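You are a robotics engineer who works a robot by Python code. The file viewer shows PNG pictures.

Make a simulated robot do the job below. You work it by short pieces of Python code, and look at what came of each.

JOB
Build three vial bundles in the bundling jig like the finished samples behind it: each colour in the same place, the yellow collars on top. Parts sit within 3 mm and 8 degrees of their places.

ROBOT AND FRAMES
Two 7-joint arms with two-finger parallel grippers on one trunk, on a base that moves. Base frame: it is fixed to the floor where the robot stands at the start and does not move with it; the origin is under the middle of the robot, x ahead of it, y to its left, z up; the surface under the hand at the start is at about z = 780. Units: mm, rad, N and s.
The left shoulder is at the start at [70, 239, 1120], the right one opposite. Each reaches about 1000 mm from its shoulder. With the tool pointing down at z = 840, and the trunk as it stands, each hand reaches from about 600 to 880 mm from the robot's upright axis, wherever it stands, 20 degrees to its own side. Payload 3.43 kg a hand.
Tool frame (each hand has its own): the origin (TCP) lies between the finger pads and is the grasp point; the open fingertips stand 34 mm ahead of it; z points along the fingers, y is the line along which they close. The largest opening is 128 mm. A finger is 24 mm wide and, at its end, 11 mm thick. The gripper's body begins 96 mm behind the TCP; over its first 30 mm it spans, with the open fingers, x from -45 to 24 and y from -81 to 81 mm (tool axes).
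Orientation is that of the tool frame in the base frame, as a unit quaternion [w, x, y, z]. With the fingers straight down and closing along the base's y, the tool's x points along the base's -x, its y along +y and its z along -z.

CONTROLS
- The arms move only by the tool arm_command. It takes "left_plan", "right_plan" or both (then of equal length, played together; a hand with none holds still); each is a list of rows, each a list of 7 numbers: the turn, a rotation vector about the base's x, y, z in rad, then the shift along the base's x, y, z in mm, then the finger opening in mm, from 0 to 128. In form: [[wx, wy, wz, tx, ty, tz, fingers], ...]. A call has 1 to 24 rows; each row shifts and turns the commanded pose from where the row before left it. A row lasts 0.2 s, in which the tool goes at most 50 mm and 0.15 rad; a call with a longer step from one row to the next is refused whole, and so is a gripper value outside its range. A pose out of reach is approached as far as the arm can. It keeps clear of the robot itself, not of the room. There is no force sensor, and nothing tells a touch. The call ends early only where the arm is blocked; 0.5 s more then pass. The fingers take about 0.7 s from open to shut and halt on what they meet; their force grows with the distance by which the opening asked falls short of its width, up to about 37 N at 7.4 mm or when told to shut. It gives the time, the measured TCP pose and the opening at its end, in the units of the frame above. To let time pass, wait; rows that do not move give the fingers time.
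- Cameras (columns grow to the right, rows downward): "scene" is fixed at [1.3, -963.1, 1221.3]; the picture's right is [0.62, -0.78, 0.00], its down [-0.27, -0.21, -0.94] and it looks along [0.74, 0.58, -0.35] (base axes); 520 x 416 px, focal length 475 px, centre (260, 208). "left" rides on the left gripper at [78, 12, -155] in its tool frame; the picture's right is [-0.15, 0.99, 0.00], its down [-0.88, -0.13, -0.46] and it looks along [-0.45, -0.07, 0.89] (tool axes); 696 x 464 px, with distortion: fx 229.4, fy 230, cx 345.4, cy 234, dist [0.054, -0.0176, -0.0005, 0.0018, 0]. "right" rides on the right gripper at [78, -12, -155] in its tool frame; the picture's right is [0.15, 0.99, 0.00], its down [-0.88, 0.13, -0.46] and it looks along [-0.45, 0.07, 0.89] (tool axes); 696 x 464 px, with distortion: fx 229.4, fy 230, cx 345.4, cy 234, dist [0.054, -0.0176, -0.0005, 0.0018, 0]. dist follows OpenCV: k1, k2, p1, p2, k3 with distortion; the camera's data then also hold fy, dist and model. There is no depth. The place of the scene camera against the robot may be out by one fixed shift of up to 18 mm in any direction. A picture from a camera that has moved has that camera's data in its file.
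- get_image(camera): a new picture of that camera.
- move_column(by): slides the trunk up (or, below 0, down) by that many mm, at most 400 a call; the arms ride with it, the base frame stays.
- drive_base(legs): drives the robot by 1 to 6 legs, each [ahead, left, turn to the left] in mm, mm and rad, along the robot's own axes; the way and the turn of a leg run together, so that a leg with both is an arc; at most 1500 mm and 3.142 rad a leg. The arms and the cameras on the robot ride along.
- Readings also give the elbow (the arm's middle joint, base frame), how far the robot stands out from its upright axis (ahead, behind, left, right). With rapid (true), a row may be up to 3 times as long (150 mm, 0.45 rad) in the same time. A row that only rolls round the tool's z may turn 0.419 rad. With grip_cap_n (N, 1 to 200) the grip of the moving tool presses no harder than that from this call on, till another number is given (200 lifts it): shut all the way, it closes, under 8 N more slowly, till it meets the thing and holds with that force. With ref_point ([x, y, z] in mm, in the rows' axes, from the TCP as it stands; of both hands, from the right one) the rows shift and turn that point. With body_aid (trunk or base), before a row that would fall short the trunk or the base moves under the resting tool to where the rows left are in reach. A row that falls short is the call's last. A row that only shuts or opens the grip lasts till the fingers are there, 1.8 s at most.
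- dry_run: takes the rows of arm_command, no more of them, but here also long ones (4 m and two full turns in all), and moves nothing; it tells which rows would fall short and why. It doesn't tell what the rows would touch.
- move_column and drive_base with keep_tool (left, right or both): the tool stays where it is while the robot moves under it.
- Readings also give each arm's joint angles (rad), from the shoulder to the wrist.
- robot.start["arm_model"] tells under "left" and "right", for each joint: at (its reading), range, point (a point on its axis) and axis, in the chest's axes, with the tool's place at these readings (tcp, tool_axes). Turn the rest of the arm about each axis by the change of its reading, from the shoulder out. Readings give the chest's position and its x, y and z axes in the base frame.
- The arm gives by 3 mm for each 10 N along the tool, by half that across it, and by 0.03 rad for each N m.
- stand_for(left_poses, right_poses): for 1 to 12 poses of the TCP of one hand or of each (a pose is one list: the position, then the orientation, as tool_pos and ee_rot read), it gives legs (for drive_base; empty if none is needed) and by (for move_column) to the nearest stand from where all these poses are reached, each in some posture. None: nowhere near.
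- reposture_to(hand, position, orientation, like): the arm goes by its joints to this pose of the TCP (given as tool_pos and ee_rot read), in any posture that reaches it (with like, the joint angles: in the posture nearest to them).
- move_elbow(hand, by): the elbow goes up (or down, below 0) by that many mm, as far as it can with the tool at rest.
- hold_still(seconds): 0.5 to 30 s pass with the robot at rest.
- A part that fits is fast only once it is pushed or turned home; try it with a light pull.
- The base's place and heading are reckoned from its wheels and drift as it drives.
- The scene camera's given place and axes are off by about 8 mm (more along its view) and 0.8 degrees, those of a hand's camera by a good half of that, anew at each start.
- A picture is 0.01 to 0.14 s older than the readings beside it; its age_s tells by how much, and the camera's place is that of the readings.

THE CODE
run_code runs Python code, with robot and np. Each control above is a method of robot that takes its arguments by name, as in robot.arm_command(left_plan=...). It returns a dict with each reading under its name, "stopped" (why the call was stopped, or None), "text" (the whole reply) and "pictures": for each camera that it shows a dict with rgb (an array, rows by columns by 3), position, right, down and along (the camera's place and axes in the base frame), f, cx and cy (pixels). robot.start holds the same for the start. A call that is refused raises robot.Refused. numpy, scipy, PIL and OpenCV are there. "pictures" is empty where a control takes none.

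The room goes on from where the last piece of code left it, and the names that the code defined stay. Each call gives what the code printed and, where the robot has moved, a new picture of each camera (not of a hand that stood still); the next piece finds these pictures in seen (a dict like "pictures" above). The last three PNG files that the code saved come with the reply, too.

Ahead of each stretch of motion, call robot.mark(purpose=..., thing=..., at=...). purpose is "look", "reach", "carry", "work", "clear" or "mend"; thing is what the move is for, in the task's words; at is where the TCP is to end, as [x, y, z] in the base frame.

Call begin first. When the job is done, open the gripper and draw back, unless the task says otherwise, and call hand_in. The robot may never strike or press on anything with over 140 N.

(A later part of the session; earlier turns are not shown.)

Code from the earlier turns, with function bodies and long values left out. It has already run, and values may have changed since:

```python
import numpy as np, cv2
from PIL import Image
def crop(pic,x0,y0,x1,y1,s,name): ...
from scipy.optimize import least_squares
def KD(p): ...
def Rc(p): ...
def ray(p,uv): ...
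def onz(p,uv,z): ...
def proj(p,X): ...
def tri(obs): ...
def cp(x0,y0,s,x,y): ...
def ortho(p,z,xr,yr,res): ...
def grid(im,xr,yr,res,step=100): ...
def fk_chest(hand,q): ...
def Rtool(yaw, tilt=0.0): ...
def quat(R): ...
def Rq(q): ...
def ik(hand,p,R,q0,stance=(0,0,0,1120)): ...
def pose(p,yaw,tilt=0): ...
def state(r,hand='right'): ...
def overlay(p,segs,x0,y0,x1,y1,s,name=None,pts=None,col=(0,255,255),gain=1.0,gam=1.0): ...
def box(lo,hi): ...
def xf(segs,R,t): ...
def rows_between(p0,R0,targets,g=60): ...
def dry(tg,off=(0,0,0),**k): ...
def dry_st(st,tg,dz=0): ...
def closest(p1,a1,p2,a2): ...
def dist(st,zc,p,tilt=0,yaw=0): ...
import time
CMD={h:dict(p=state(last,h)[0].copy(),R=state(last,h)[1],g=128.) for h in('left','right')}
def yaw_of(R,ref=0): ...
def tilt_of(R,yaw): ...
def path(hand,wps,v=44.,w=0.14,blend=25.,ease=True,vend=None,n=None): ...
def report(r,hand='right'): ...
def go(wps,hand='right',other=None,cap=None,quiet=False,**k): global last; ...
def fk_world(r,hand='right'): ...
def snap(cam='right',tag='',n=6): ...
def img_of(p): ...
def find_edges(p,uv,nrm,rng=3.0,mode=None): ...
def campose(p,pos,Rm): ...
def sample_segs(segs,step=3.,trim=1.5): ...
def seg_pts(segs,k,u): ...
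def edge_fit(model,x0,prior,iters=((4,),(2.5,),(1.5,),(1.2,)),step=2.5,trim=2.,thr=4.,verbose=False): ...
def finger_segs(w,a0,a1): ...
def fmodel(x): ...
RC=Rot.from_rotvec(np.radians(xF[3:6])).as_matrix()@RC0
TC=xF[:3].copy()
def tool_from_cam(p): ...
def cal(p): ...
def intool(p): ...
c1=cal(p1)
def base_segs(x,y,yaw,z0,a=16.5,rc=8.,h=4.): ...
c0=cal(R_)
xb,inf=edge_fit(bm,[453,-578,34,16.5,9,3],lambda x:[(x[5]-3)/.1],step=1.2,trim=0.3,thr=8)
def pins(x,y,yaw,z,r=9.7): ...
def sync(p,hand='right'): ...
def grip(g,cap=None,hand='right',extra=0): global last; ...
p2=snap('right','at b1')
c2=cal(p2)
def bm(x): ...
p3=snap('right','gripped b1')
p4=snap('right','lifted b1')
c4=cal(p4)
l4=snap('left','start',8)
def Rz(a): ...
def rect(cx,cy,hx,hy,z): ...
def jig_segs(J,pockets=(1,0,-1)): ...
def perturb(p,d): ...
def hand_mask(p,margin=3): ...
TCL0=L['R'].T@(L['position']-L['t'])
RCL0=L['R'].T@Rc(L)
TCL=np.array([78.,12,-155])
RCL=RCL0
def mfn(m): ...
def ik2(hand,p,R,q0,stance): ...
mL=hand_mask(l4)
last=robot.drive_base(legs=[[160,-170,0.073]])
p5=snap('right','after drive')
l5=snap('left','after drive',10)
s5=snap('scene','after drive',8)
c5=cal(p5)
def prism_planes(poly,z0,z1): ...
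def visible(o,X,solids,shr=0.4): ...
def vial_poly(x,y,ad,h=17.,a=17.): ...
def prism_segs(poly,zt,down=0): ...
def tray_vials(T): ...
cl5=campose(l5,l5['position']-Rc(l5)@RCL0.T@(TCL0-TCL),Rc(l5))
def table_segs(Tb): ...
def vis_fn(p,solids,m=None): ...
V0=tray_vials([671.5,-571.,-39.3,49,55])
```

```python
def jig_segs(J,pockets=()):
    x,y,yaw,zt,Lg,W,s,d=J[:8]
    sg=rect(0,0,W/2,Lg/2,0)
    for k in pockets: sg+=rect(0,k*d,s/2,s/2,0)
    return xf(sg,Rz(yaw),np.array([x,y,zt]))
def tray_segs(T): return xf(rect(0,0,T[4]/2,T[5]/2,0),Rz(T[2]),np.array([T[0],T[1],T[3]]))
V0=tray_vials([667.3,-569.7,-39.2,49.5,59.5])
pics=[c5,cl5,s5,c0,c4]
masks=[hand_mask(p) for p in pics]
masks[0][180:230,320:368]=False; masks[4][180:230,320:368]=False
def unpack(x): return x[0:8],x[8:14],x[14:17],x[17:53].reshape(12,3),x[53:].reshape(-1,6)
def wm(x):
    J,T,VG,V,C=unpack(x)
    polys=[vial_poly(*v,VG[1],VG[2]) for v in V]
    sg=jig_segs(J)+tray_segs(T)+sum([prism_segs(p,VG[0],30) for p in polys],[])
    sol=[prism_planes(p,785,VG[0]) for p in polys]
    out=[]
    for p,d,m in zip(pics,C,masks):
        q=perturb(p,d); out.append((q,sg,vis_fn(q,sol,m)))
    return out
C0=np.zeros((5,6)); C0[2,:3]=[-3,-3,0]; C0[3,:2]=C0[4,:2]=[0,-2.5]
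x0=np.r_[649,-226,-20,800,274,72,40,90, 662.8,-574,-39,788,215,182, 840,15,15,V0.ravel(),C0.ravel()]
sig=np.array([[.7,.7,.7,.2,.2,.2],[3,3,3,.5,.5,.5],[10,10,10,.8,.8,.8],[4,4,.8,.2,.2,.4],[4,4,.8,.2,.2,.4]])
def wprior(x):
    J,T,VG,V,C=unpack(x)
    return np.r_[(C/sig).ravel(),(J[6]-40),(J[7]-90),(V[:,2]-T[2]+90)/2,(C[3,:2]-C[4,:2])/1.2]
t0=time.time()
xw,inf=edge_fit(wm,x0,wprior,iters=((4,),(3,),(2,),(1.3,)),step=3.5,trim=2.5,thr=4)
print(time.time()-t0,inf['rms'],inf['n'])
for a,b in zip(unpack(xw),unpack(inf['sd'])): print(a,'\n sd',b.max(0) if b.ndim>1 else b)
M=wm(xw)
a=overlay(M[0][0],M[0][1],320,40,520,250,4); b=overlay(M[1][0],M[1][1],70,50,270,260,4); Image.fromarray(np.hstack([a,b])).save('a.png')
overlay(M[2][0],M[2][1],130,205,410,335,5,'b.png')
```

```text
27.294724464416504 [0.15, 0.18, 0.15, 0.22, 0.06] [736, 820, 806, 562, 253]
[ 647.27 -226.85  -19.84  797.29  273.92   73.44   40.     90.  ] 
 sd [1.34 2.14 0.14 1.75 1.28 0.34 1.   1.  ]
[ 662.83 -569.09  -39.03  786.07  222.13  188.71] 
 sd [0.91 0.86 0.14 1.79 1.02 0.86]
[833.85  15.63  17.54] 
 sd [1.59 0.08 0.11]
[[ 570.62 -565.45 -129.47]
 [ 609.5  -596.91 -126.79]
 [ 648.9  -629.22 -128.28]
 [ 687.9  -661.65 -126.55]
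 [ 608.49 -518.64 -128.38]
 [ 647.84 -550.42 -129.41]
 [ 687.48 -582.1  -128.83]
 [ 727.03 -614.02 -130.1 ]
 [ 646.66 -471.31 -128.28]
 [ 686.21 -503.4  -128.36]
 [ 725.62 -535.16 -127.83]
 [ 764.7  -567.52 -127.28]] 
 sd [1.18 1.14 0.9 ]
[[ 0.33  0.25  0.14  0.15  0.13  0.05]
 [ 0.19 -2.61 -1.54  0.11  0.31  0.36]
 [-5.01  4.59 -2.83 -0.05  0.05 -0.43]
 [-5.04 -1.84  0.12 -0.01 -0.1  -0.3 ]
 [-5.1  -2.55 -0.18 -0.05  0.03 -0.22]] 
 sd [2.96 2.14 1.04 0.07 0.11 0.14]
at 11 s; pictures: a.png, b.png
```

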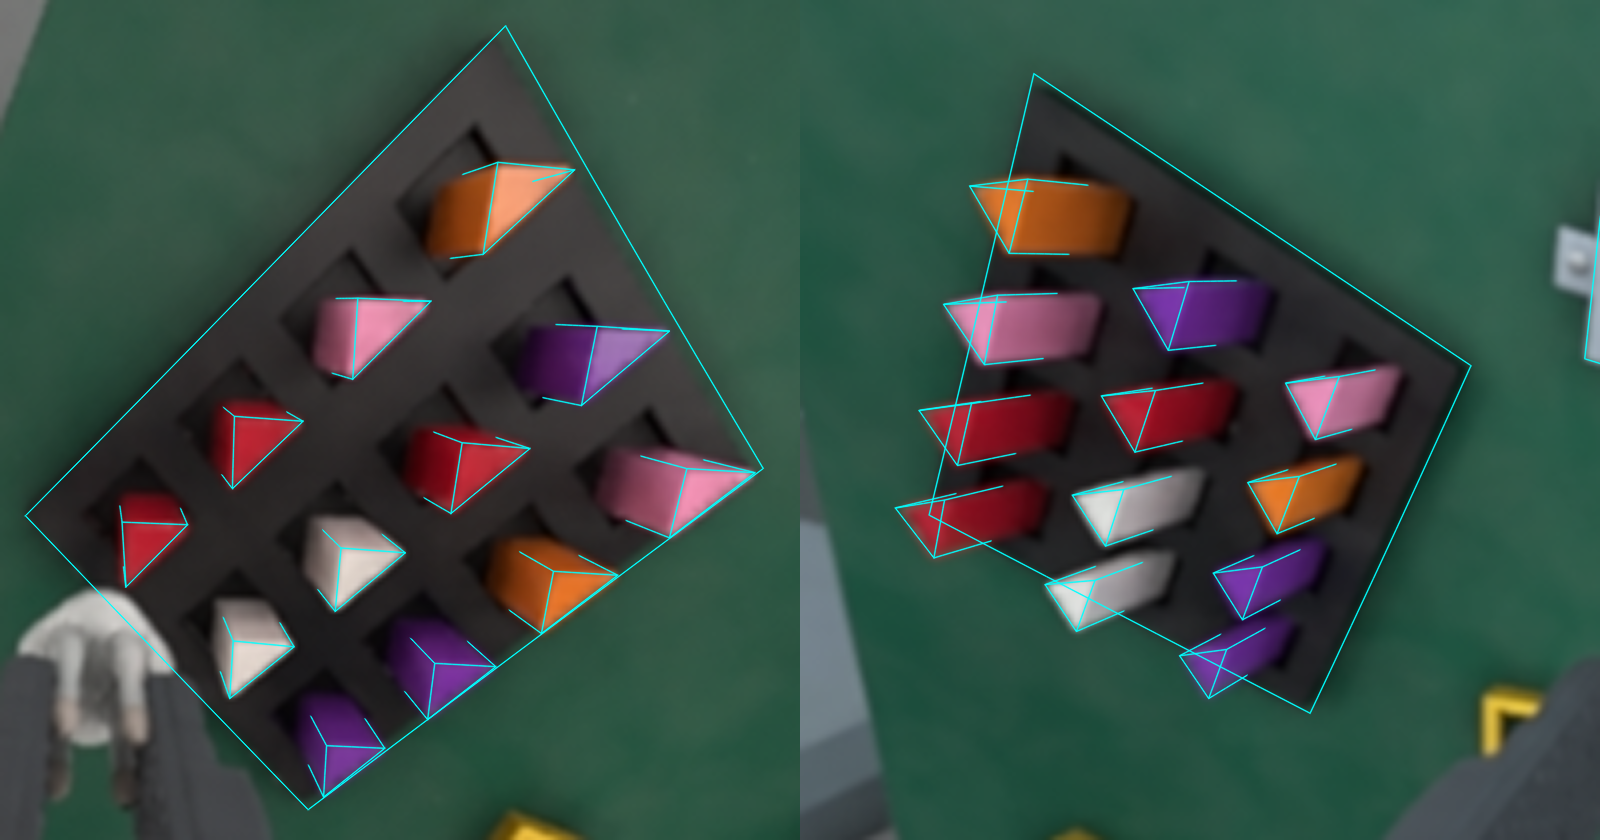

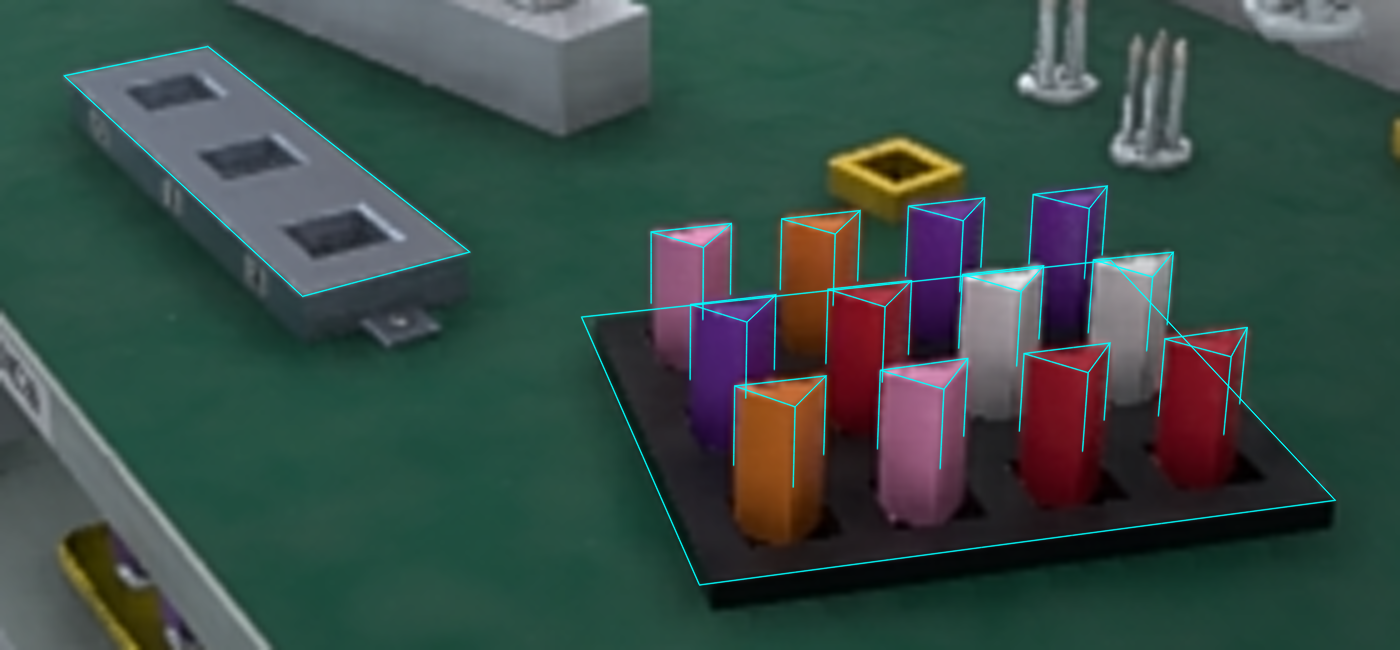

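```python
J,T,VG,V,C=[a.copy() for a in unpack(xw)]
SC=C[2].copy()
def pocket(k,J_=None):
    J_=J if J_ is None else J_
    return np.array(J_[:2])+Rz(J_[2])[:2,:2]@[0,{1:1,2:0,3:-1}[k]*J_[7]]
print([pocket(k) for k in(1,2,3)])
ST=(173.4-3.7,-162.6+3,4.2,1200.8)
def fkw(hand,q,r=None):
    r=r or last; Cm=np.array(r['chest axes']).T; p,Rr,pts=fk_chest(hand,q); return Cm@p+r['chest position'],Cm@Rr,[Cm@x+r['chest position'] for x in pts]
qa=np.array(last['right_joint angles'])
for q0 in ([1.5,.76,-1.7,2.28,1.45,-1.45,1.15],):
    qb,e=ik2('right',(616,-311.5,960),Rtool(25),np.array(q0),ST); print(qb,e)
    for u in np.linspace(0,1,9):
        p,Rr,pts=fkw('right',qa+(qb-qa)*u); print(round(u,2),p.round(),Rr[:,2].round(2),pts[3].round())
for pos,y,tl in [((650,70,905),-70,30),((640,60,900),-75,35),((620,50,900),-65,35)]:
    Rt=Rtool(y,tl); q=campose(l4,np.array(pos)+Rt@TCL,Rt@RCL)
    uv=proj(q,np.array([[680,-139,850],[649,-224,850],[618,-309,850],[618,-309,800],[618,-309,890],[840,-70,880],[822,-245,880]],float))
    print(pos,y,tl,q['position'].round(),uv.round().tolist(),[bool(0<u<696 and 0<v<464 and mL[int(v),int(u)]) for u,v in uv])
    rows,_=path('left',[(pos,y,tl,128)]); print(len(rows),robot.dry_run(left_plan=rows[:24])['text'][:200])
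```

```text
[array([ 677.82, -142.2 ]), array([ 647.27, -226.85]), array([ 616.73, -311.51])]
[ 1.73  0.78 -1.79  2.33  1.58 -1.42  1.17] 0.01010017923419644
0.0 [ 688. -681. 1018.] [ 0.01 -0.   -1.  ] [ 375. -784. 1337.]
0.12 [ 648. -687.  984.] [ 0.01  0.09 -1.  ] [ 331. -808. 1289.]
0.25 [ 628. -653.  943.] [-0.    0.21 -0.98] [ 316. -818. 1229.]
0.38 [ 626. -588.  912.] [-0.03  0.31 -0.95] [ 332. -816. 1170.]
0.5 [ 631. -508.  900.] [-0.07  0.38 -0.92] [ 376. -800. 1127.]
0.62 [ 634. -428.  905.] [-0.11  0.39 -0.92] [ 437. -773. 1111.]
0.75 [ 630. -362.  921.] [-0.13  0.32 -0.94] [ 504. -737. 1125.]
0.88 [ 623. -322.  939.] [-0.1   0.19 -0.98] [ 562. -695. 1172.]
1.0 [ 619. -314.  958.] [-0.  0. -1.] [ 601. -648. 1245.]
(650, 70, 905) -70 30 [ 612.  210. 1000.] [[333.0, 277.0], [309.0, 294.0], [291.0, 307.0], [293.0, 285.0], [290.0, 327.0], [449.0, 280.0], [392.0, 312.0]] [True, True, False, True, False, True, False]
12 left hand would fall short: row 11 (row 11: joint 7 at its end (1 is at the shoulder); short by 17.0 mm and 0.07 rad; another posture of the arm reaches the last pose; with body_aid the robot looks fo
(640, 60, 900) -75 35 [612. 211. 982.] [[350.0, 265.0], [327.0, 281.0], [311.0, 294.0], [310.0, 272.0], [311.0, 312.0], [471.0, 265.0], [411.0, 296.0]] [True, True, True, True, False, False, False]
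13 left hand would fall short: row 12, 13 (row 12: joint 3, 7 at its end (1 is at the shoulder); short by 15.0 mm and 0.07 rad; another posture of the arm reaches the last pose; with body_aid the robot l
(620, 50, 900) -65 35 [566. 194. 982.] [[342.0, 265.0], [313.0, 281.0], [291.0, 293.0], [291.0, 270.0], [290.0, 312.0], [458.0, 271.0], [392.0, 299.0]] [True, True, True, True, False, False, False]
12 every row is in reach
at 11 s; pictures: scene
```

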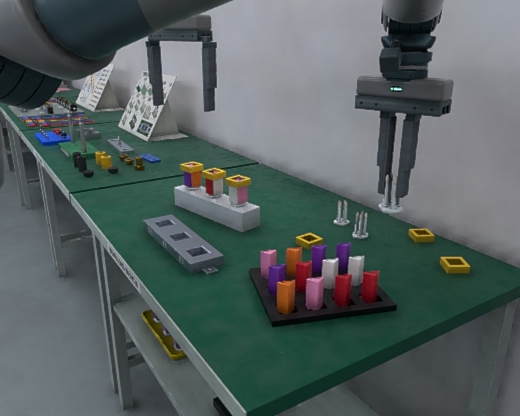

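```python
wp=[((660,-40,1040),-35,15,128),((620,55,900),-63,40,128)]
rows,_=path('left',wp,blend=80); d=robot.dry_run(left_plan=rows[:24])['text']; print(len(rows),d)
if 'every row' in d:
    robot.mark(purpose='clear',thing='bundling jig (left hand makes room)',at=[620,55,900])
    go(wp,hand='left',blend=80)
    robot.mark(purpose='carry',thing='white pin base',at=[616.7,-311.5,1010])
    qb,e=ik2('right',(616.7,-311.5,1010),Rtool(25),np.array([1.5,.76,-1.5,2.28,1.5,-1.6,1.15]),ST)
    like=[1.55,0.8,-1.5,2.33,1.65,-1.68,1.15]
    try:
        last=robot.reposture_to(hand='right',position=[616.7,-311.5,1010],orientation=quat(Rtool(25)),like=like)
        CMD['right'].update(p=np.array([616.7,-311.5,1010.]),R=Rtool(25),yaw=25.,tilt=0.)
        report(last); print(last['right_elbow'])
        p6=snap('right','high over p3'); l6=snap('left','parked')
    except robot.Refused as e: print('refused',e)
```

```text
12 every row is in reach
left t=14.7 tcp [620.6  54.  898.6] err [ 0.6 -1.  -1.4] rot err deg [ 0.16 -0.03 -0.19] w 128.2 q [ 1.57  1.14 -1.99  2.35 -1.96  0.58 -3.01] stopped None
right t=21.3 tcp [ 615.6 -312.2 1010.3] err [-1.1 -0.7  0.3] rot err deg [-0.16  0.2  -0.18] w 18.5 q [ 1.6   0.78 -1.44  2.34  1.7  -1.67  1.21] stopped None
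[605.6, -646.5, 1212.5]
at 21 s; pictures: scene, right, left
```

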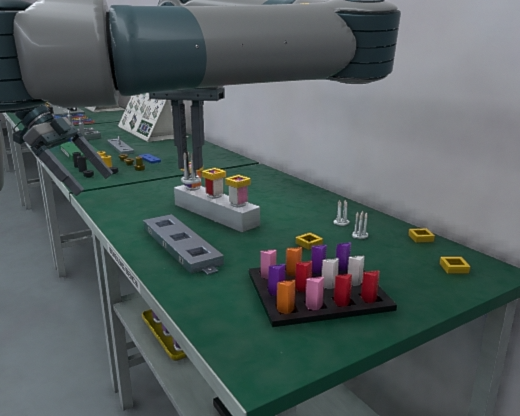

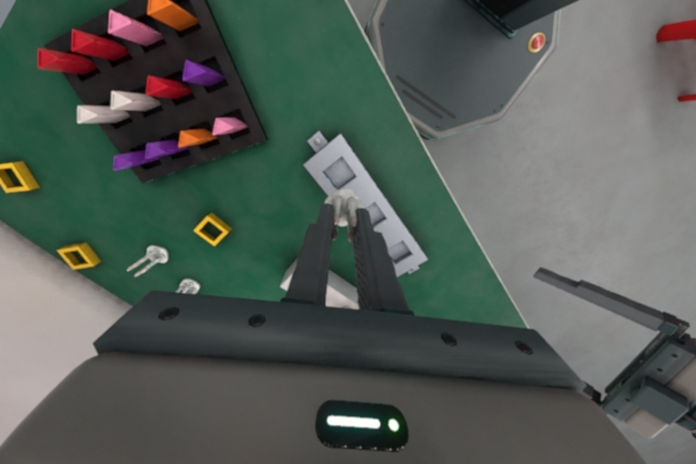

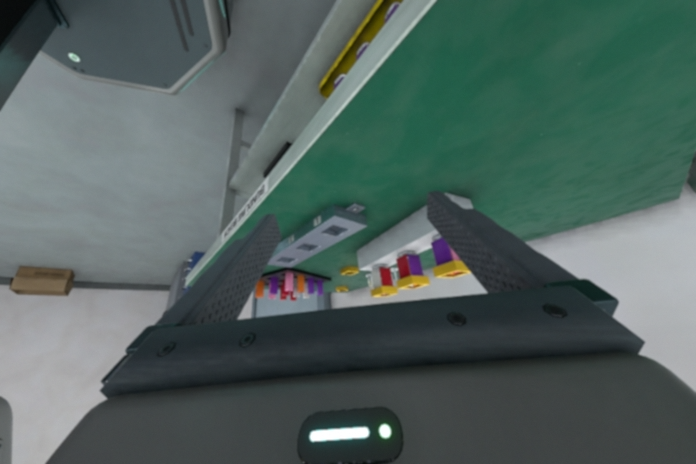

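```python
RF=np.diag([-1.,1,-1])   # tool -> 'hand-up' frame (x forward, y left, z up, origin TCP)
def inhand(p): return campose(p,RF@TC,RF@RC)
def fit_base_inhand(p,x0,zb=-59.7,a=17.4,rc=12.):
    q=inhand(p); m=mfn(hand_mask(p,2))
    f=lambda x:[(q,base_segs(x[0],x[1],x[2],zb,a,rc,3),m)]
    x,inf=edge_fit(f,x0,lambda x:[(x[2]-45)/1.5],iters=((2.5,),(1.5,),(1.2,)),step=1.,trim=0.3,thr=6)
    return x,inf
for p in (p2,p3,p4,p5,p6):
    x,inf=fit_base_inhand(p,[-2,0,45]); print(p['tag'],x,inf['sd'],inf['rms'],inf['n'])
off=x[:2]
tg=pocket(3)-Rz(25.2)[:2,:2]@off
robot.mark(purpose='carry',thing='white pin base',at=[*tg,845])
go([((*tg,872),25.2,0,0)])
p7=snap('right','over p3'); c7=cal(p7); print(c7['tt'],p7['t'])
overlay(c7,jig_segs(J,(1,0,-1)),260,110,480,330,5,'a.png')
```

```text
at b1 [-1.95 -0.8  44.  ] [0.06 0.08 0.69] [0.13] [86]
gripped b1 [-1.37 -0.33 45.02] [0.07 0.09 0.75] [0.09] [67]
lifted b1 [-1.74 -0.4  45.19] [0.07 0.09 0.76] [0.1] [65]
after drive [-1.88 -0.35 45.51] [0.07 0.09 0.77] [0.09] [66]
high over p3 [-1.15 -0.73 45.08] [0.09 0.14 0.95] [0.17] [53]
right t=23.0 tcp [ 615.  -309.5  871.2] err [-2.45  0.86 -0.8 ] rot err deg [0.09 0.14 0.09] w 18.5 q [ 1.34  0.78 -1.58  2.32  1.33 -1.56  1.17] stopped None
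[ 617.03 -312.33  870.15] [ 615.  -309.5  871.2]
at 23 s; pictures: scene, right, a.png
```

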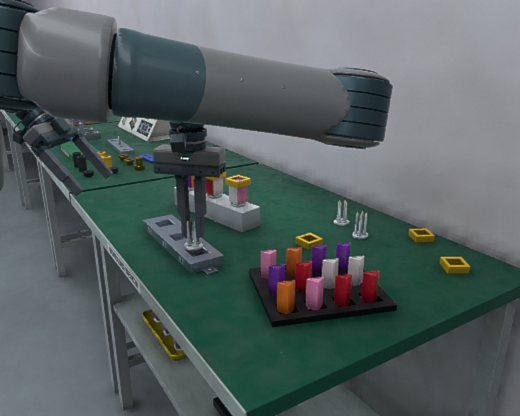

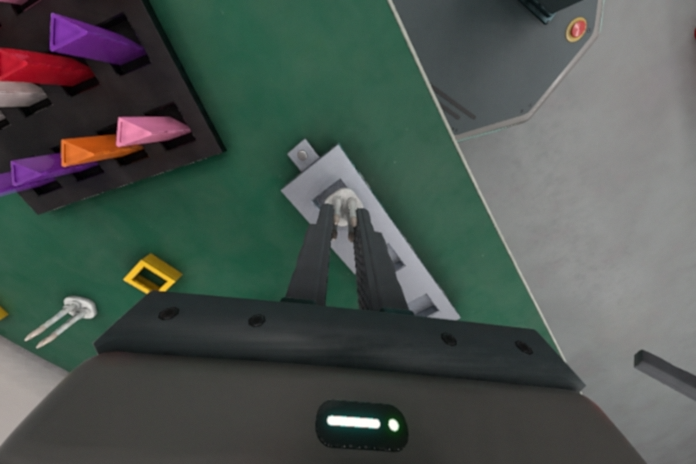

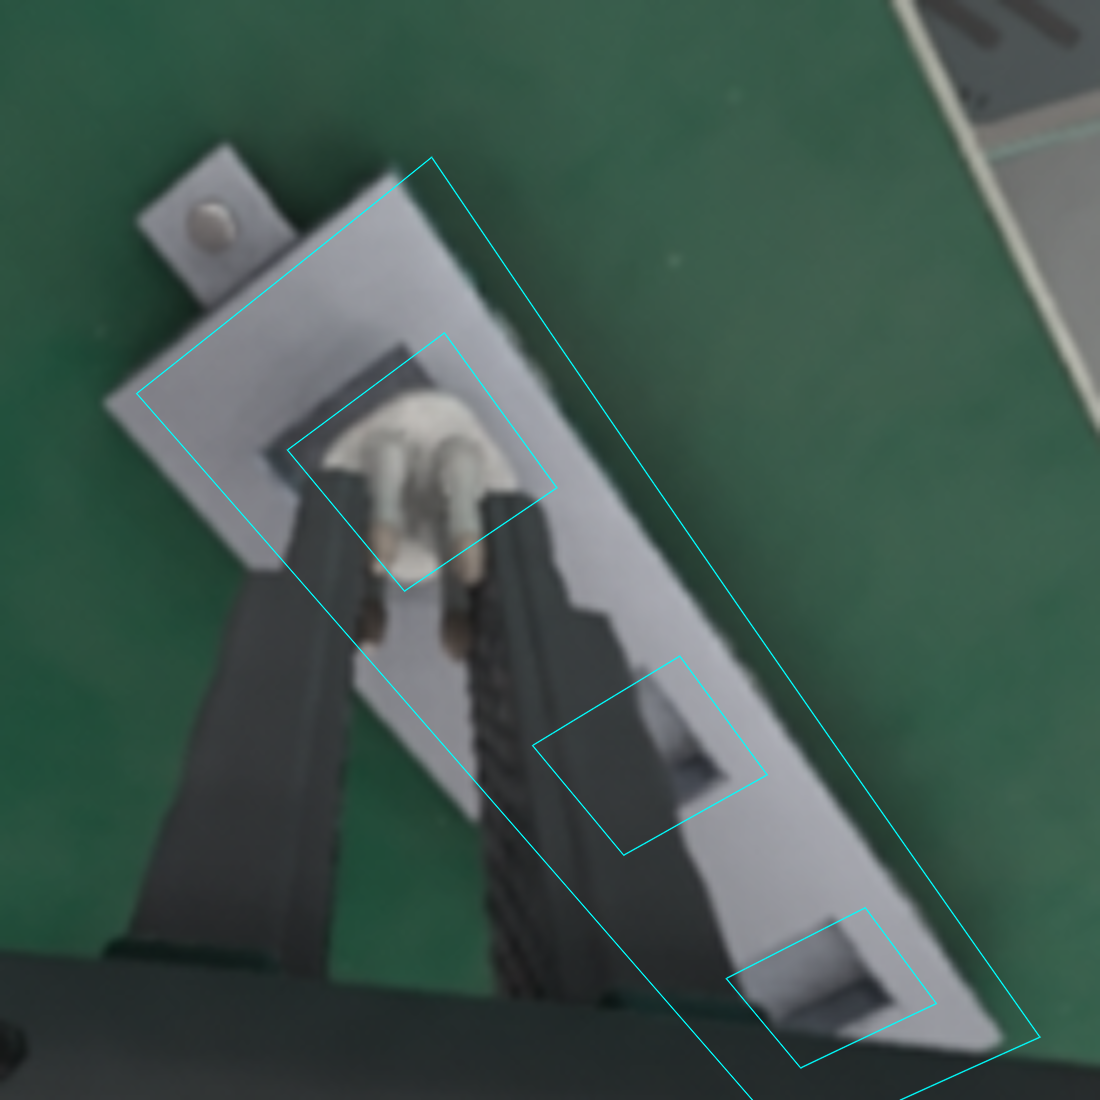

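```python
c6=cal(p6); print(c6['tt'],p6['t'],fkw('right',p6['q'])[0],fkw('right',p7['q'])[0])
def init_pose(p,X,uv,sig=(6,6,2,.3,.3,.6)):
    r=least_squares(lambda d:np.r_[(proj(perturb(p,d),np.array(X,float))-uv).ravel()/0.7,d/np.array(sig)],np.zeros(6)); return r.x
jc=[s[0] for s in jig_segs(J)]; print(np.array(jc))
d7=init_pose(c7,[jc[2],jc[3]],np.array([cp(260,110,5,393,170),cp(260,110,5,103,402)])); print(d7)
d6=init_pose(c6,[jc[2],jc[3],jc[1]],np.array([(340,134),(304,165),(428,259)])); print(d6)
polys=[vial_poly(*v,VG[1],VG[2]) for v in V]
sg=jig_segs(J,(1,0,-1))+tray_segs(T)+sum([prism_segs(p,VG[0],30) for p in polys],[])
overlay(perturb(c6,d6),sg,20,0,440,290,3,'a.png'); overlay(perturb(c7,d7),sg,0,0,470,330,3,'b.png')
a=overlay(c6,[],300,125,400,225,8); b=overlay(cl5,[],320,110,420,210,8); Image.fromarray(np.hstack([a,b])).save('c.png')
```

```text
[ 616.99 -313.06 1010.88] [ 615.6 -312.2 1010.3] [ 611.6  -309.09 1011.9 ] [ 611.15 -308.49  873.16]
[[ 728.3  -110.49  797.29]
 [ 659.22  -85.56  797.29]
 [ 566.25 -343.22  797.29]
 [ 635.33 -368.15  797.29]]
[-5.42  4.36  0.26  0.04  0.04  0.09]
[-4.82  3.13  1.39  0.12  0.02 -0.03]
at 23 s; pictures: a.png, b.png, c.png
```

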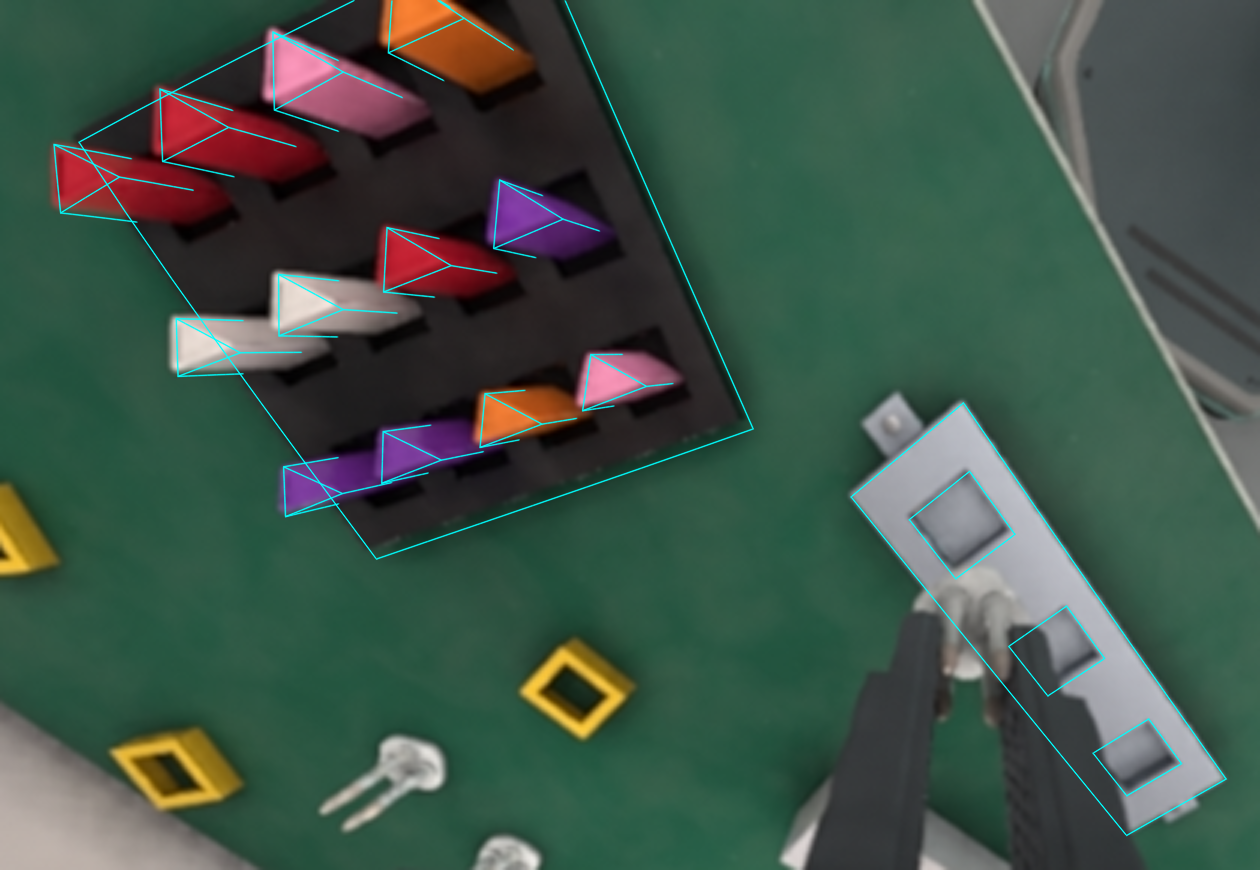

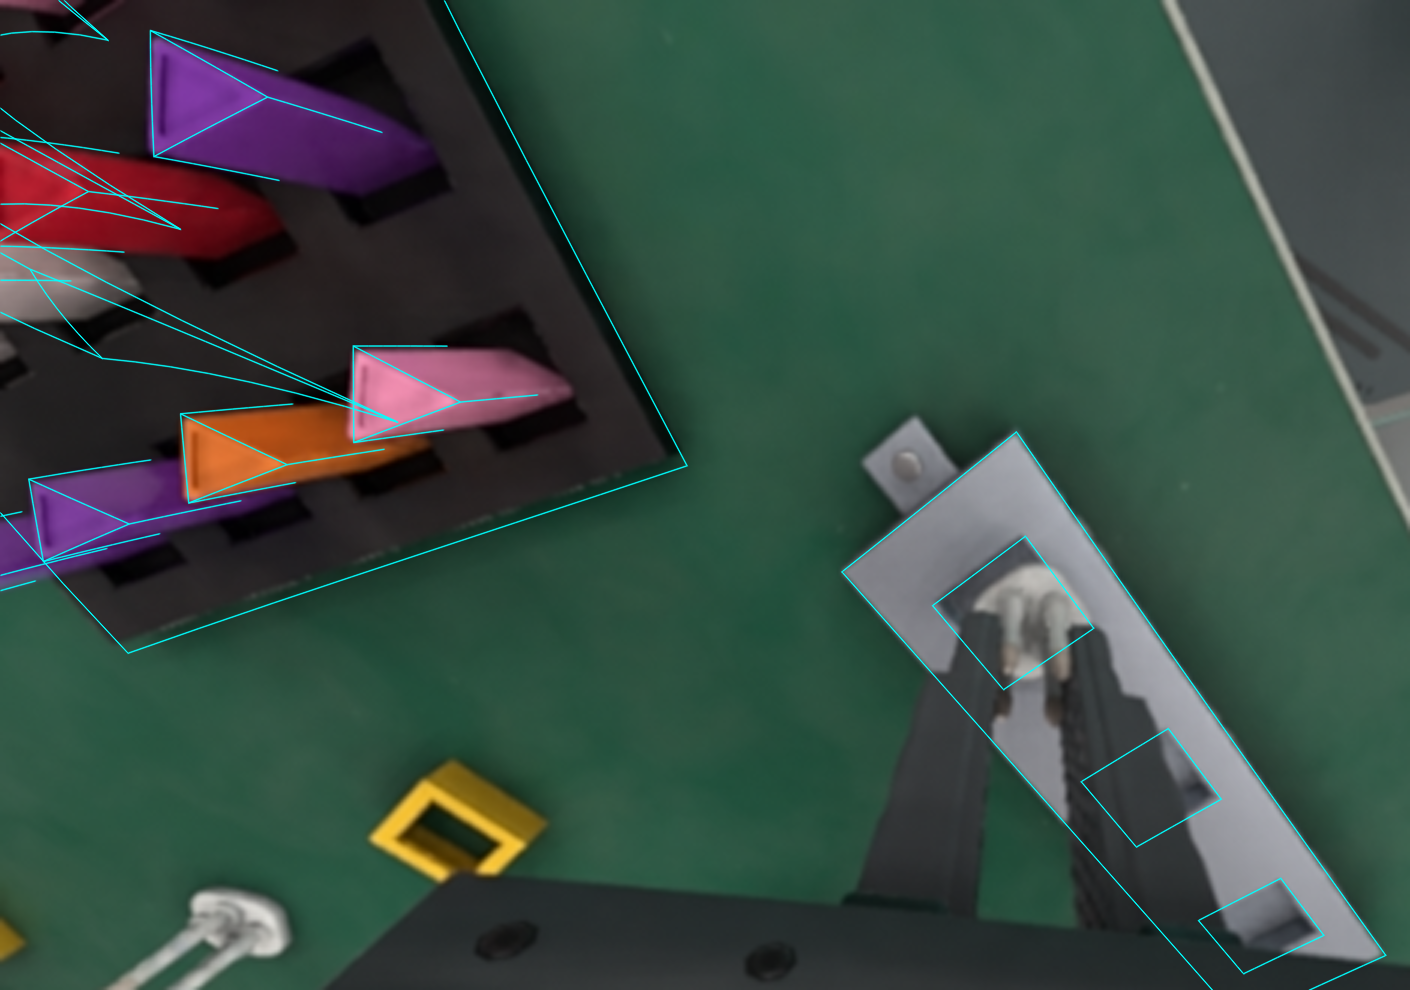

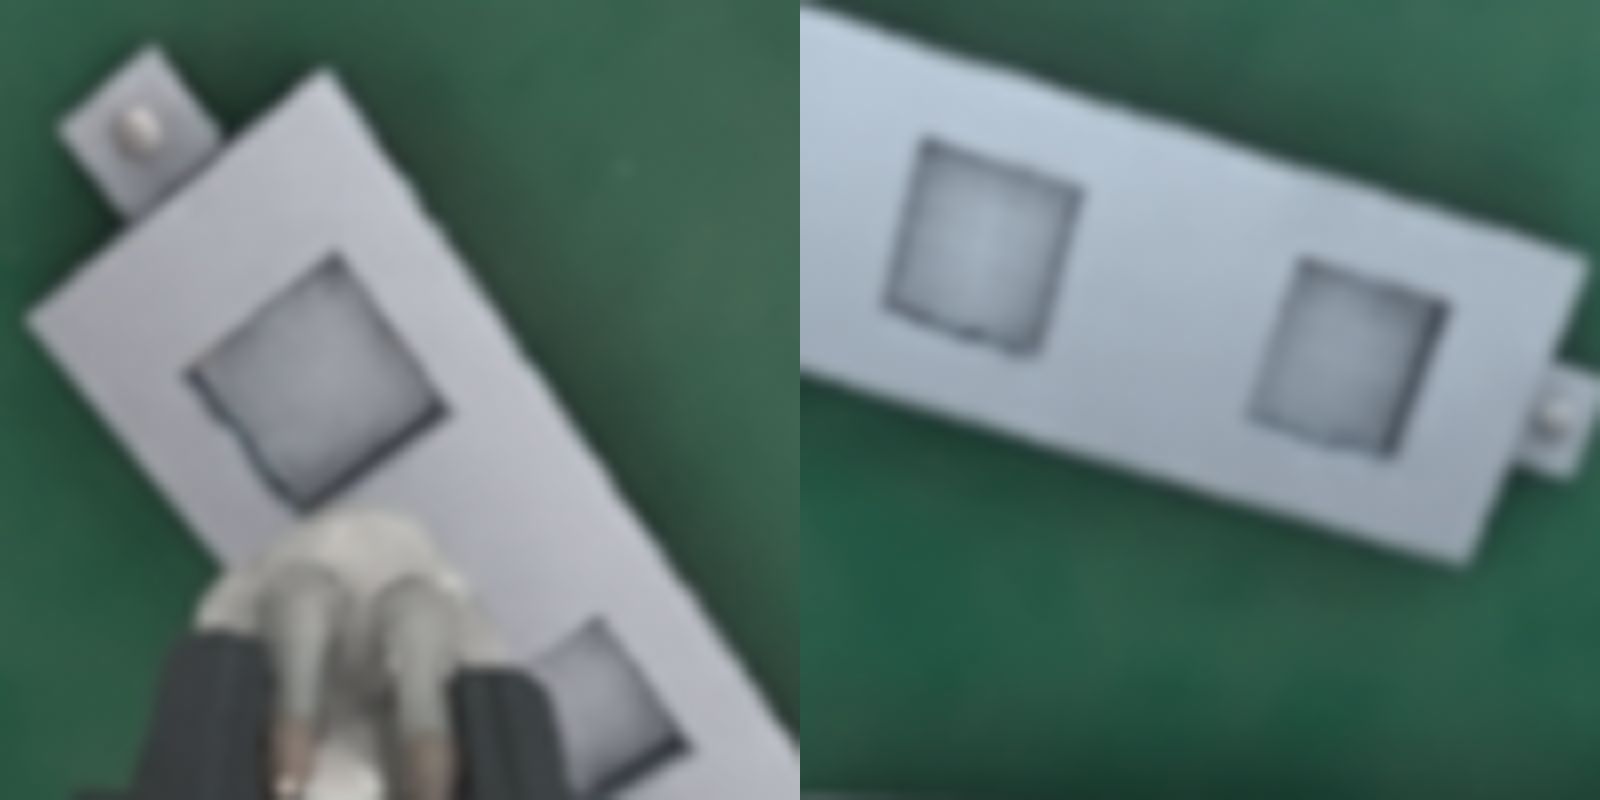

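```python
def rectify(p,c,yaw,z,half=30,res=0.15,gain=1.,gam=1.):
    n=int(2*half/res); a=half-(np.arange(n)+.5)*res
    U,Vv=np.meshgrid(a,a,indexing='ij')
    pts=np.c_[U.ravel(),Vv.ravel(),np.zeros(U.size)]@Rz(yaw).T+[c[0],c[1],z]
    uv=proj(p,pts).astype(np.float32)
    im=cv2.remap(p['rgb'],uv[:,0].reshape(n,n),uv[:,1].reshape(n,n),cv2.INTER_CUBIC)
    return np.clip(255*(im/255.*gain)**gam,0,255).astype(np.uint8)
Mw=wm(xw)
views=[(perturb(c6,d6),3),(Mw[1][0],3),(Mw[1][0],2),(Mw[1][0],1),(Mw[0][0],3),(Mw[4][0],3),(Mw[2][0],3),(perturb(c7,d7),1)]
ims=[rectify(p,pocket(k),J[2],J[3],half=28,res=0.16) for p,k in views]
Image.fromarray(np.vstack([np.hstack(ims[:4]),np.hstack(ims[4:])])).save('a.png')
ims=[rectify(c,xb[:2]+o,xb[2],783,half=26,res=0.1) for c,o in((c1,0),(c2,np.array([.9,.1])))]+[rectify(c0,xb[:2],xb[2],783,half=26,res=0.1)]
Image.fromarray(np.hstack(ims)).save('b.png')
```

```text
at 23 s; pictures: a.png, b.png
```

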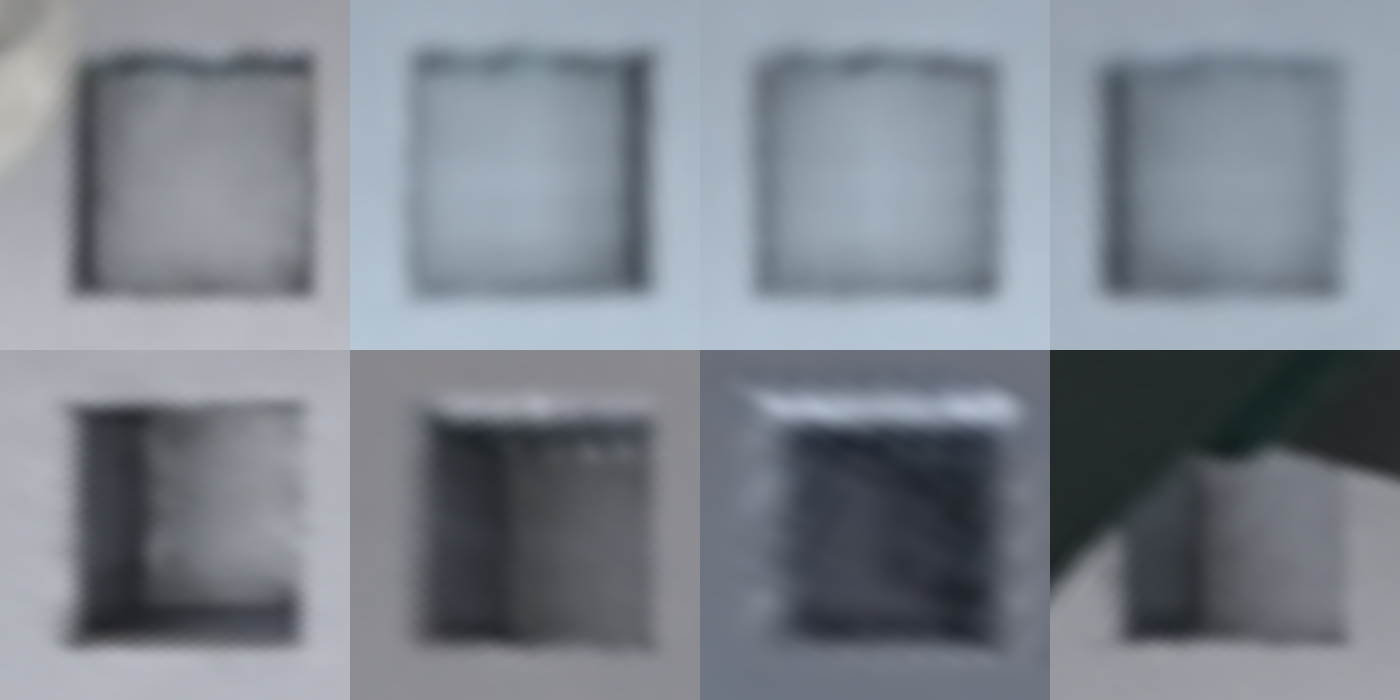

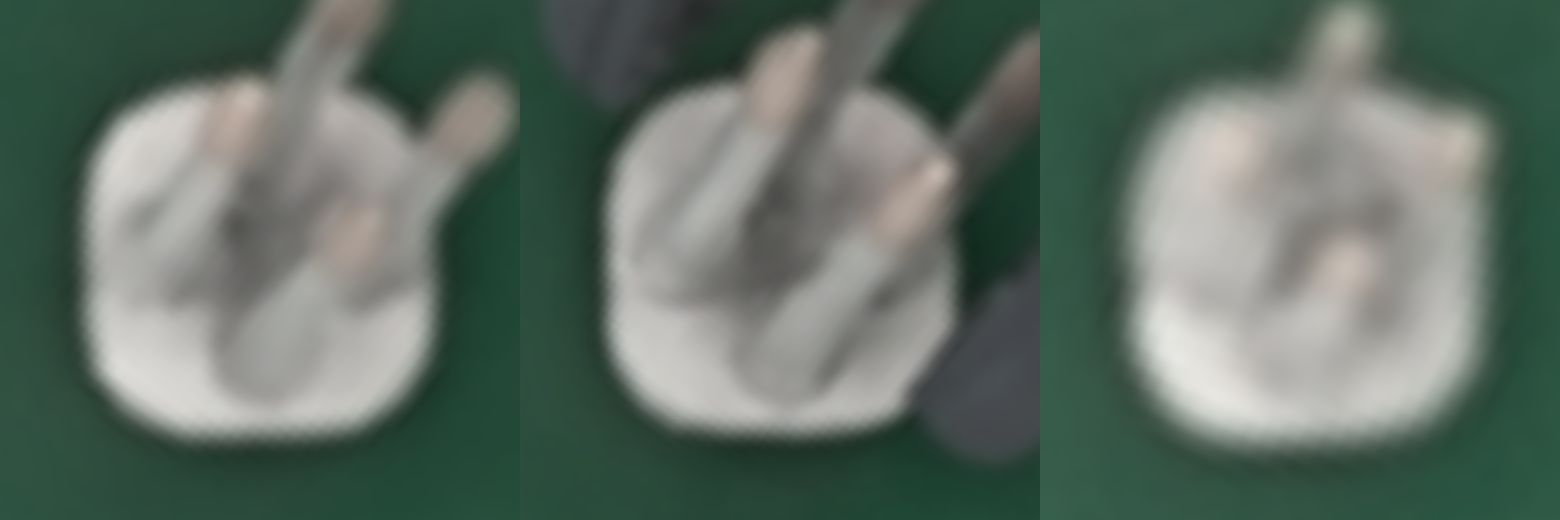

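```python
def fov_ok(p,X):
    c=(X-p['position'])@Rc(p); return (c[:,2]>20)&(np.hypot(c[:,0],c[:,1])<1.75*c[:,2])
def vis_fn(p,solids,m=None):
    m=hand_mask(p) if m is None else m; f=mfn(m); o=np.array(p['position'],float)
    return lambda uv,X: f(uv,X)&visible(o,X,solids)&fov_ok(p,X)
def overlay(p,segs,x0,y0,x1,y1,s,name=None,pts=None,col=(0,255,255),gain=1.0,gam=1.0):
    im=cv2.resize(p['rgb'][y0:y1,x0:x1],None,fx=s,fy=s,interpolation=cv2.INTER_CUBIC)
    if gain!=1 or gam!=1: im=np.clip(255*(im/255.*gain)**gam,0,255).astype(np.uint8)
    T_=lambda uv:((np.array(uv)-[x0,y0]+.5)*s-.5)
    for a,b in segs:
        X=np.linspace(a,b,8); X=X[fov_ok(p,X)]
        if len(X)>1: cv2.polylines(im,[np.round(T_(proj(p,X))*16).astype(np.int32)],False,col,1,cv2.LINE_AA,4)
    if pts is not None:
        for w in T_(proj(p,np.array(pts).reshape(-1,3))):
            cv2.circle(im,(int(round(w[0]*16)),int(round(w[1]*16))),3*16,(255,0,0),1,cv2.LINE_AA,4)
    if name: Image.fromarray(im).save(name)
    return im
pics=[c5,cl5,s5,c0,c4,c6,c7]
masks=[hand_mask(p) for p in pics]
for i in (0,4,5,6): masks[i][183:230,320:368]=False
sh_=np.array([5.2,-3.9,0])
Jn,Tn,Vn=J.copy(),T.copy(),V.copy(); Jn[:2]+=sh_[:2]; Tn[:2]+=sh_[:2]; Vn[:,:2]+=sh_[:2]
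Cn=np.vstack([C,d6,d7]); Cn[:,:3]+=sh_
def wm(x):
    J,T,VG,V,C=unpack(x)
    polys=[vial_poly(*v,VG[1],VG[2]) for v in V]
    sg=jig_segs(J)+sum([prism_segs(p,VG[0],30) for p in polys],[])
    sol=[prism_planes(p,785,VG[0]) for p in polys]
    out=[]
    for p,d,m in zip(pics,C,masks):
        q=perturb(p,d); out.append((q,sg,vis_fn(q,sol,m)))
    return out
sig=np.array([[5,5,1.5,.3,.3,.4],[6,6,3,.5,.5,.5],[10,10,10,.8,.8,.8],[5,5,1.5,.3,.3,.4],[5,5,1.5,.3,.3,.4],[1,1,.8,.2,.2,.2],[1,1,.8,.2,.2,.2]])
def wprior(x):
    J,T,VG,V,C=unpack(x)
    return np.r_[(C/sig).ravel(),(J[6]-38),(J[7]-90),T-Tn,(V[:,2]+128.5)/2,(C[3,:2]-C[4,:2])/1.2]
t0=time.time()
xw,inf=edge_fit(wm,np.r_[Jn,Tn,VG,Vn.ravel(),Cn.ravel()],wprior,iters=((3.5,),(2,),(1.3,)),step=3.5,trim=2.5,thr=4)
print(time.time()-t0,inf['rms'],inf['n'])
for a,b in zip(unpack(xw),unpack(inf['sd'])): print(a,'\n sd',b.max(0) if b.ndim>1 else b)
J,T,VG,V,C=[a.copy() for a in unpack(xw)]
M=wm(xw)
overlay(M[6][0],M[6][1]+jig_segs(J,(1,0,-1)),0,0,470,330,3,'a.png')
overlay(M[5][0],M[5][1]+jig_segs(J,(1,0,-1)),20,0,440,290,3,'b.png')
```

```text
28.438851594924927 [0.22, 0.2, 0.19, 0.19, 0.07, 0.27, 0.17] [635, 636, 668, 444, 232, 532, 301]
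[ 652.45 -231.69  -19.84  797.62  272.87   73.33   38.     90.  ] 
 sd [0.97 1.07 0.11 1.64 1.34 0.36 1.   1.  ]
[ 668.03 -572.99  -39.03  786.07  222.13  188.71] 
 sd [1. 1. 1. 1. 1. 1.]
[834.32  15.86  16.75] 
 sd [1.47 0.09 0.09]
[[ 575.91 -569.47 -129.47]
 [ 615.05 -601.3  -128.32]
 [ 654.25 -633.57 -128.43]
 [ 693.54 -665.95 -127.39]
 [ 613.99 -522.84 -129.27]
 [ 653.3  -554.66 -129.4 ]
 [ 692.66 -586.63 -128.78]
 [ 732.23 -618.45 -129.69]
 [ 652.15 -475.75 -129.82]
 [ 691.67 -507.8  -129.45]
 [ 731.28 -539.87 -129.87]
 [ 770.39 -571.65 -128.09]] 
 sd [1.4  1.61 0.48]
[[ 7.19 -3.51  0.33  0.11  0.33  0.09]
 [ 5.65 -5.32 -2.9  -0.13  0.32  0.41]
 [-0.57  2.46  1.7  -0.19  0.25 -0.6 ]
 [-0.14 -4.23  0.37 -0.1  -0.06 -0.46]
 [-0.07 -5.77 -0.38 -0.17 -0.09 -0.24]
 [ 0.1   0.45 -0.37  0.03 -0.18  0.06]
 [-0.52  0.21  0.48  0.05 -0.01  0.09]] 
 sd [3.05 3.13 1.27 0.09 0.13 0.12]
at 23 s; pictures: a.png, b.png
```

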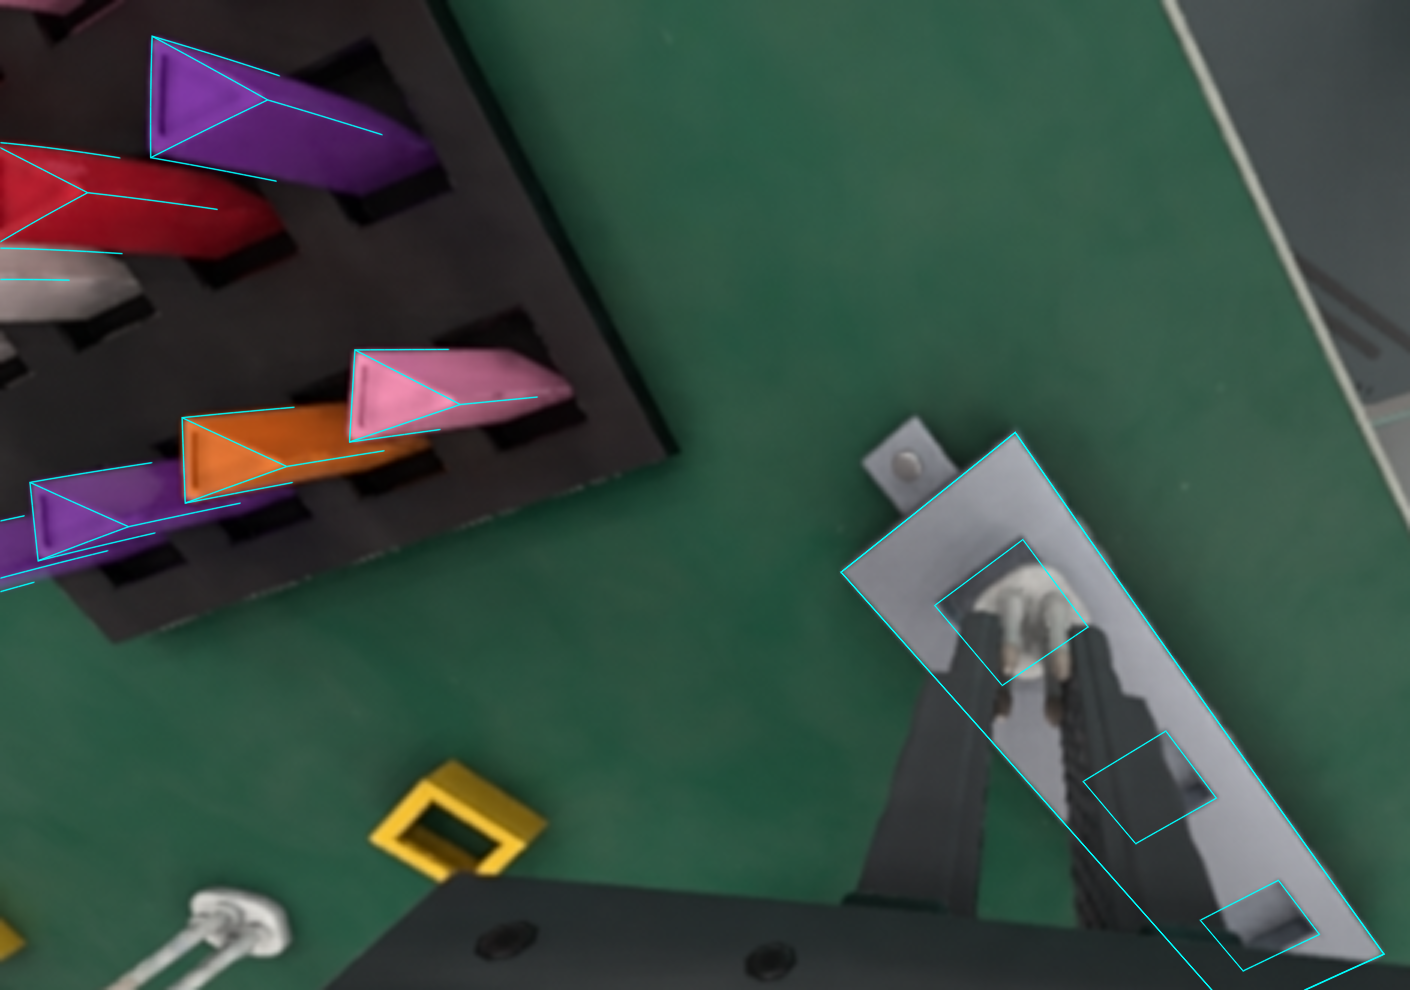

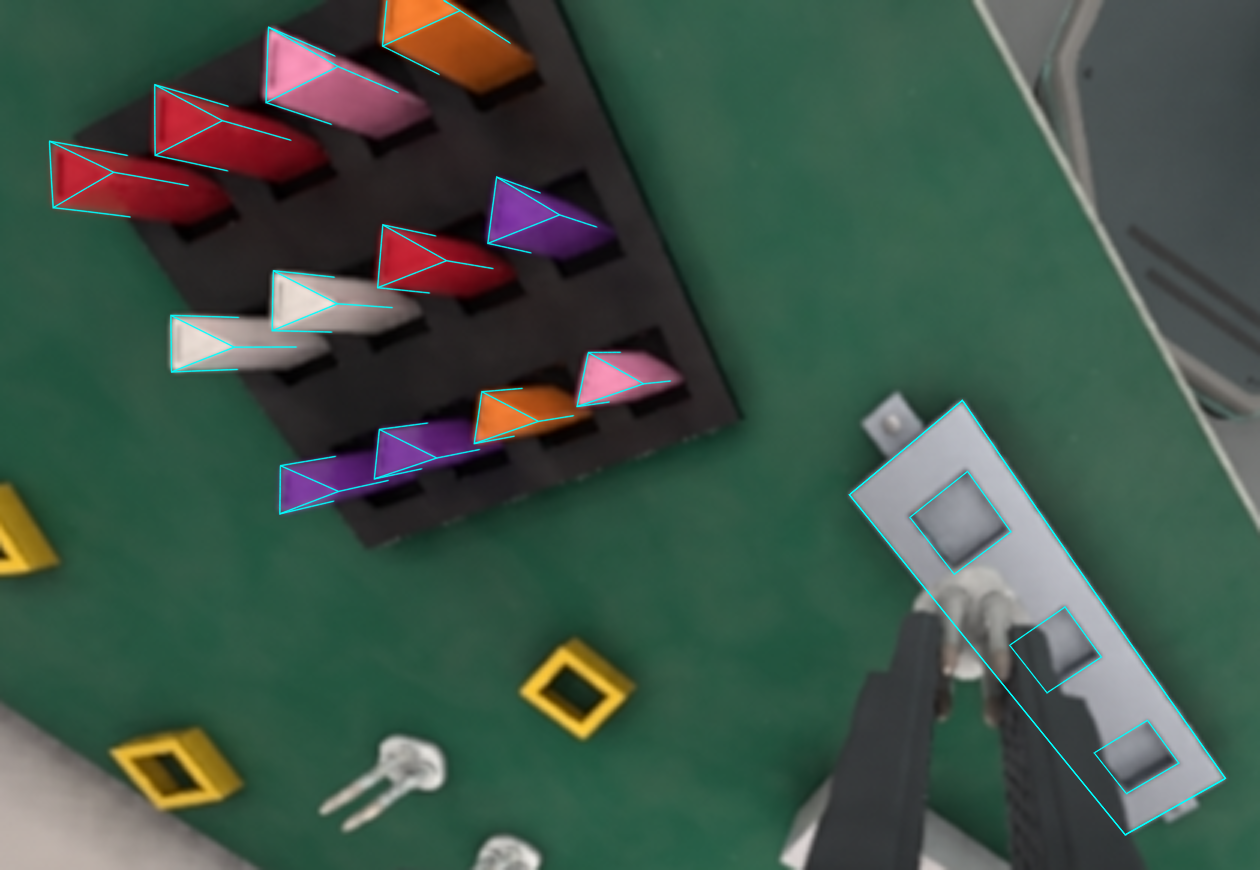

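```python
SC=C[2].copy()
W5,WL5,WS5,W0,W4,W6,W7=[m[0] for m in M]
def collar_segs(x,y,yaw,zt,a=24.,b=15.,h=16.,low=True):
    sg=rect(0,0,a,a,0)+rect(0,0,b,b,0)
    if low: sg+=rect(0,0,a,a,-h)+[(s[0],s[0]-[0,0,h]) for s in rect(0,0,a,a,0)]
    return xf(sg,Rz(yaw),np.array([x,y,zt]))
def sq_poly(x,y,yaw,a): return np.array([s[0][:2] for s in xf(rect(0,0,a,a,0),Rz(yaw),np.array([x,y,0]))])
for nm,uvs in (('c1',[(212,230),(453,255),(309,238)]),):
    print(tri([(W6,(212,231)),(W5,(454,258)),(WS5,cp(220,180,5,447,290))]))
print(tri([(W6,(74,256)),(WS5,cp(220,180,5,1008,260))]),tri([(W6,(10,176)),(WL5,(138,270)),(WS5,cp(220,180,5,1175,407))]))
print(onz(W6,(157,254),783),onz(WS5,cp(220,180,5,701,275),783),onz(W6,(189,289),783),onz(WS5,cp(220,180,5,608,210),783),onz(WL5,(269,286),783))
ims=[rectify(p,c,0,795,half=45,res=0.25) for p,c in ((W6,(838,-447)),(W5,(838,-447)),(W7,(838,-447)),(W6,(1025,-630)),(W6,(915,-740)),(WL5,(915,-740)))]
Image.fromarray(np.vstack([np.hstack(ims[:3]),np.hstack(ims[3:])])).save('a.png')
ims=[rectify(p,c,0,783,half=45,res=0.25) for p,c in ((W6,(938,-522)),(W7,(938,-522)),(W6,(982,-450)),(WL5,(982,-450)))]
Image.fromarray(np.hstack(ims)).save('b.png')
```

```text
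(array([ 833.83, -452.8 ,  789.33]), [array([-0.3, -0.3]), array([-0.4,  0.5]), array([-0.6,  0.1])])
(array([1016.98, -641.13,  791.36]), [array([ 0.1, -0.1]), array([ 0. , -0.1])]) (array([ 913.42, -746.5 ,  789.5 ]), [array([-0.8,  0.8]), array([-0.1, -0.3]), array([-0.2,  0.4])])
[ 941.46 -522.37  783.  ] [ 932.91 -529.65  783.  ] [ 994.13 -447.88  783.  ] [ 977.14 -457.45  783.  ] [ 990.93 -447.54  783.  ]
at 23 s; pictures: a.png, b.png
```

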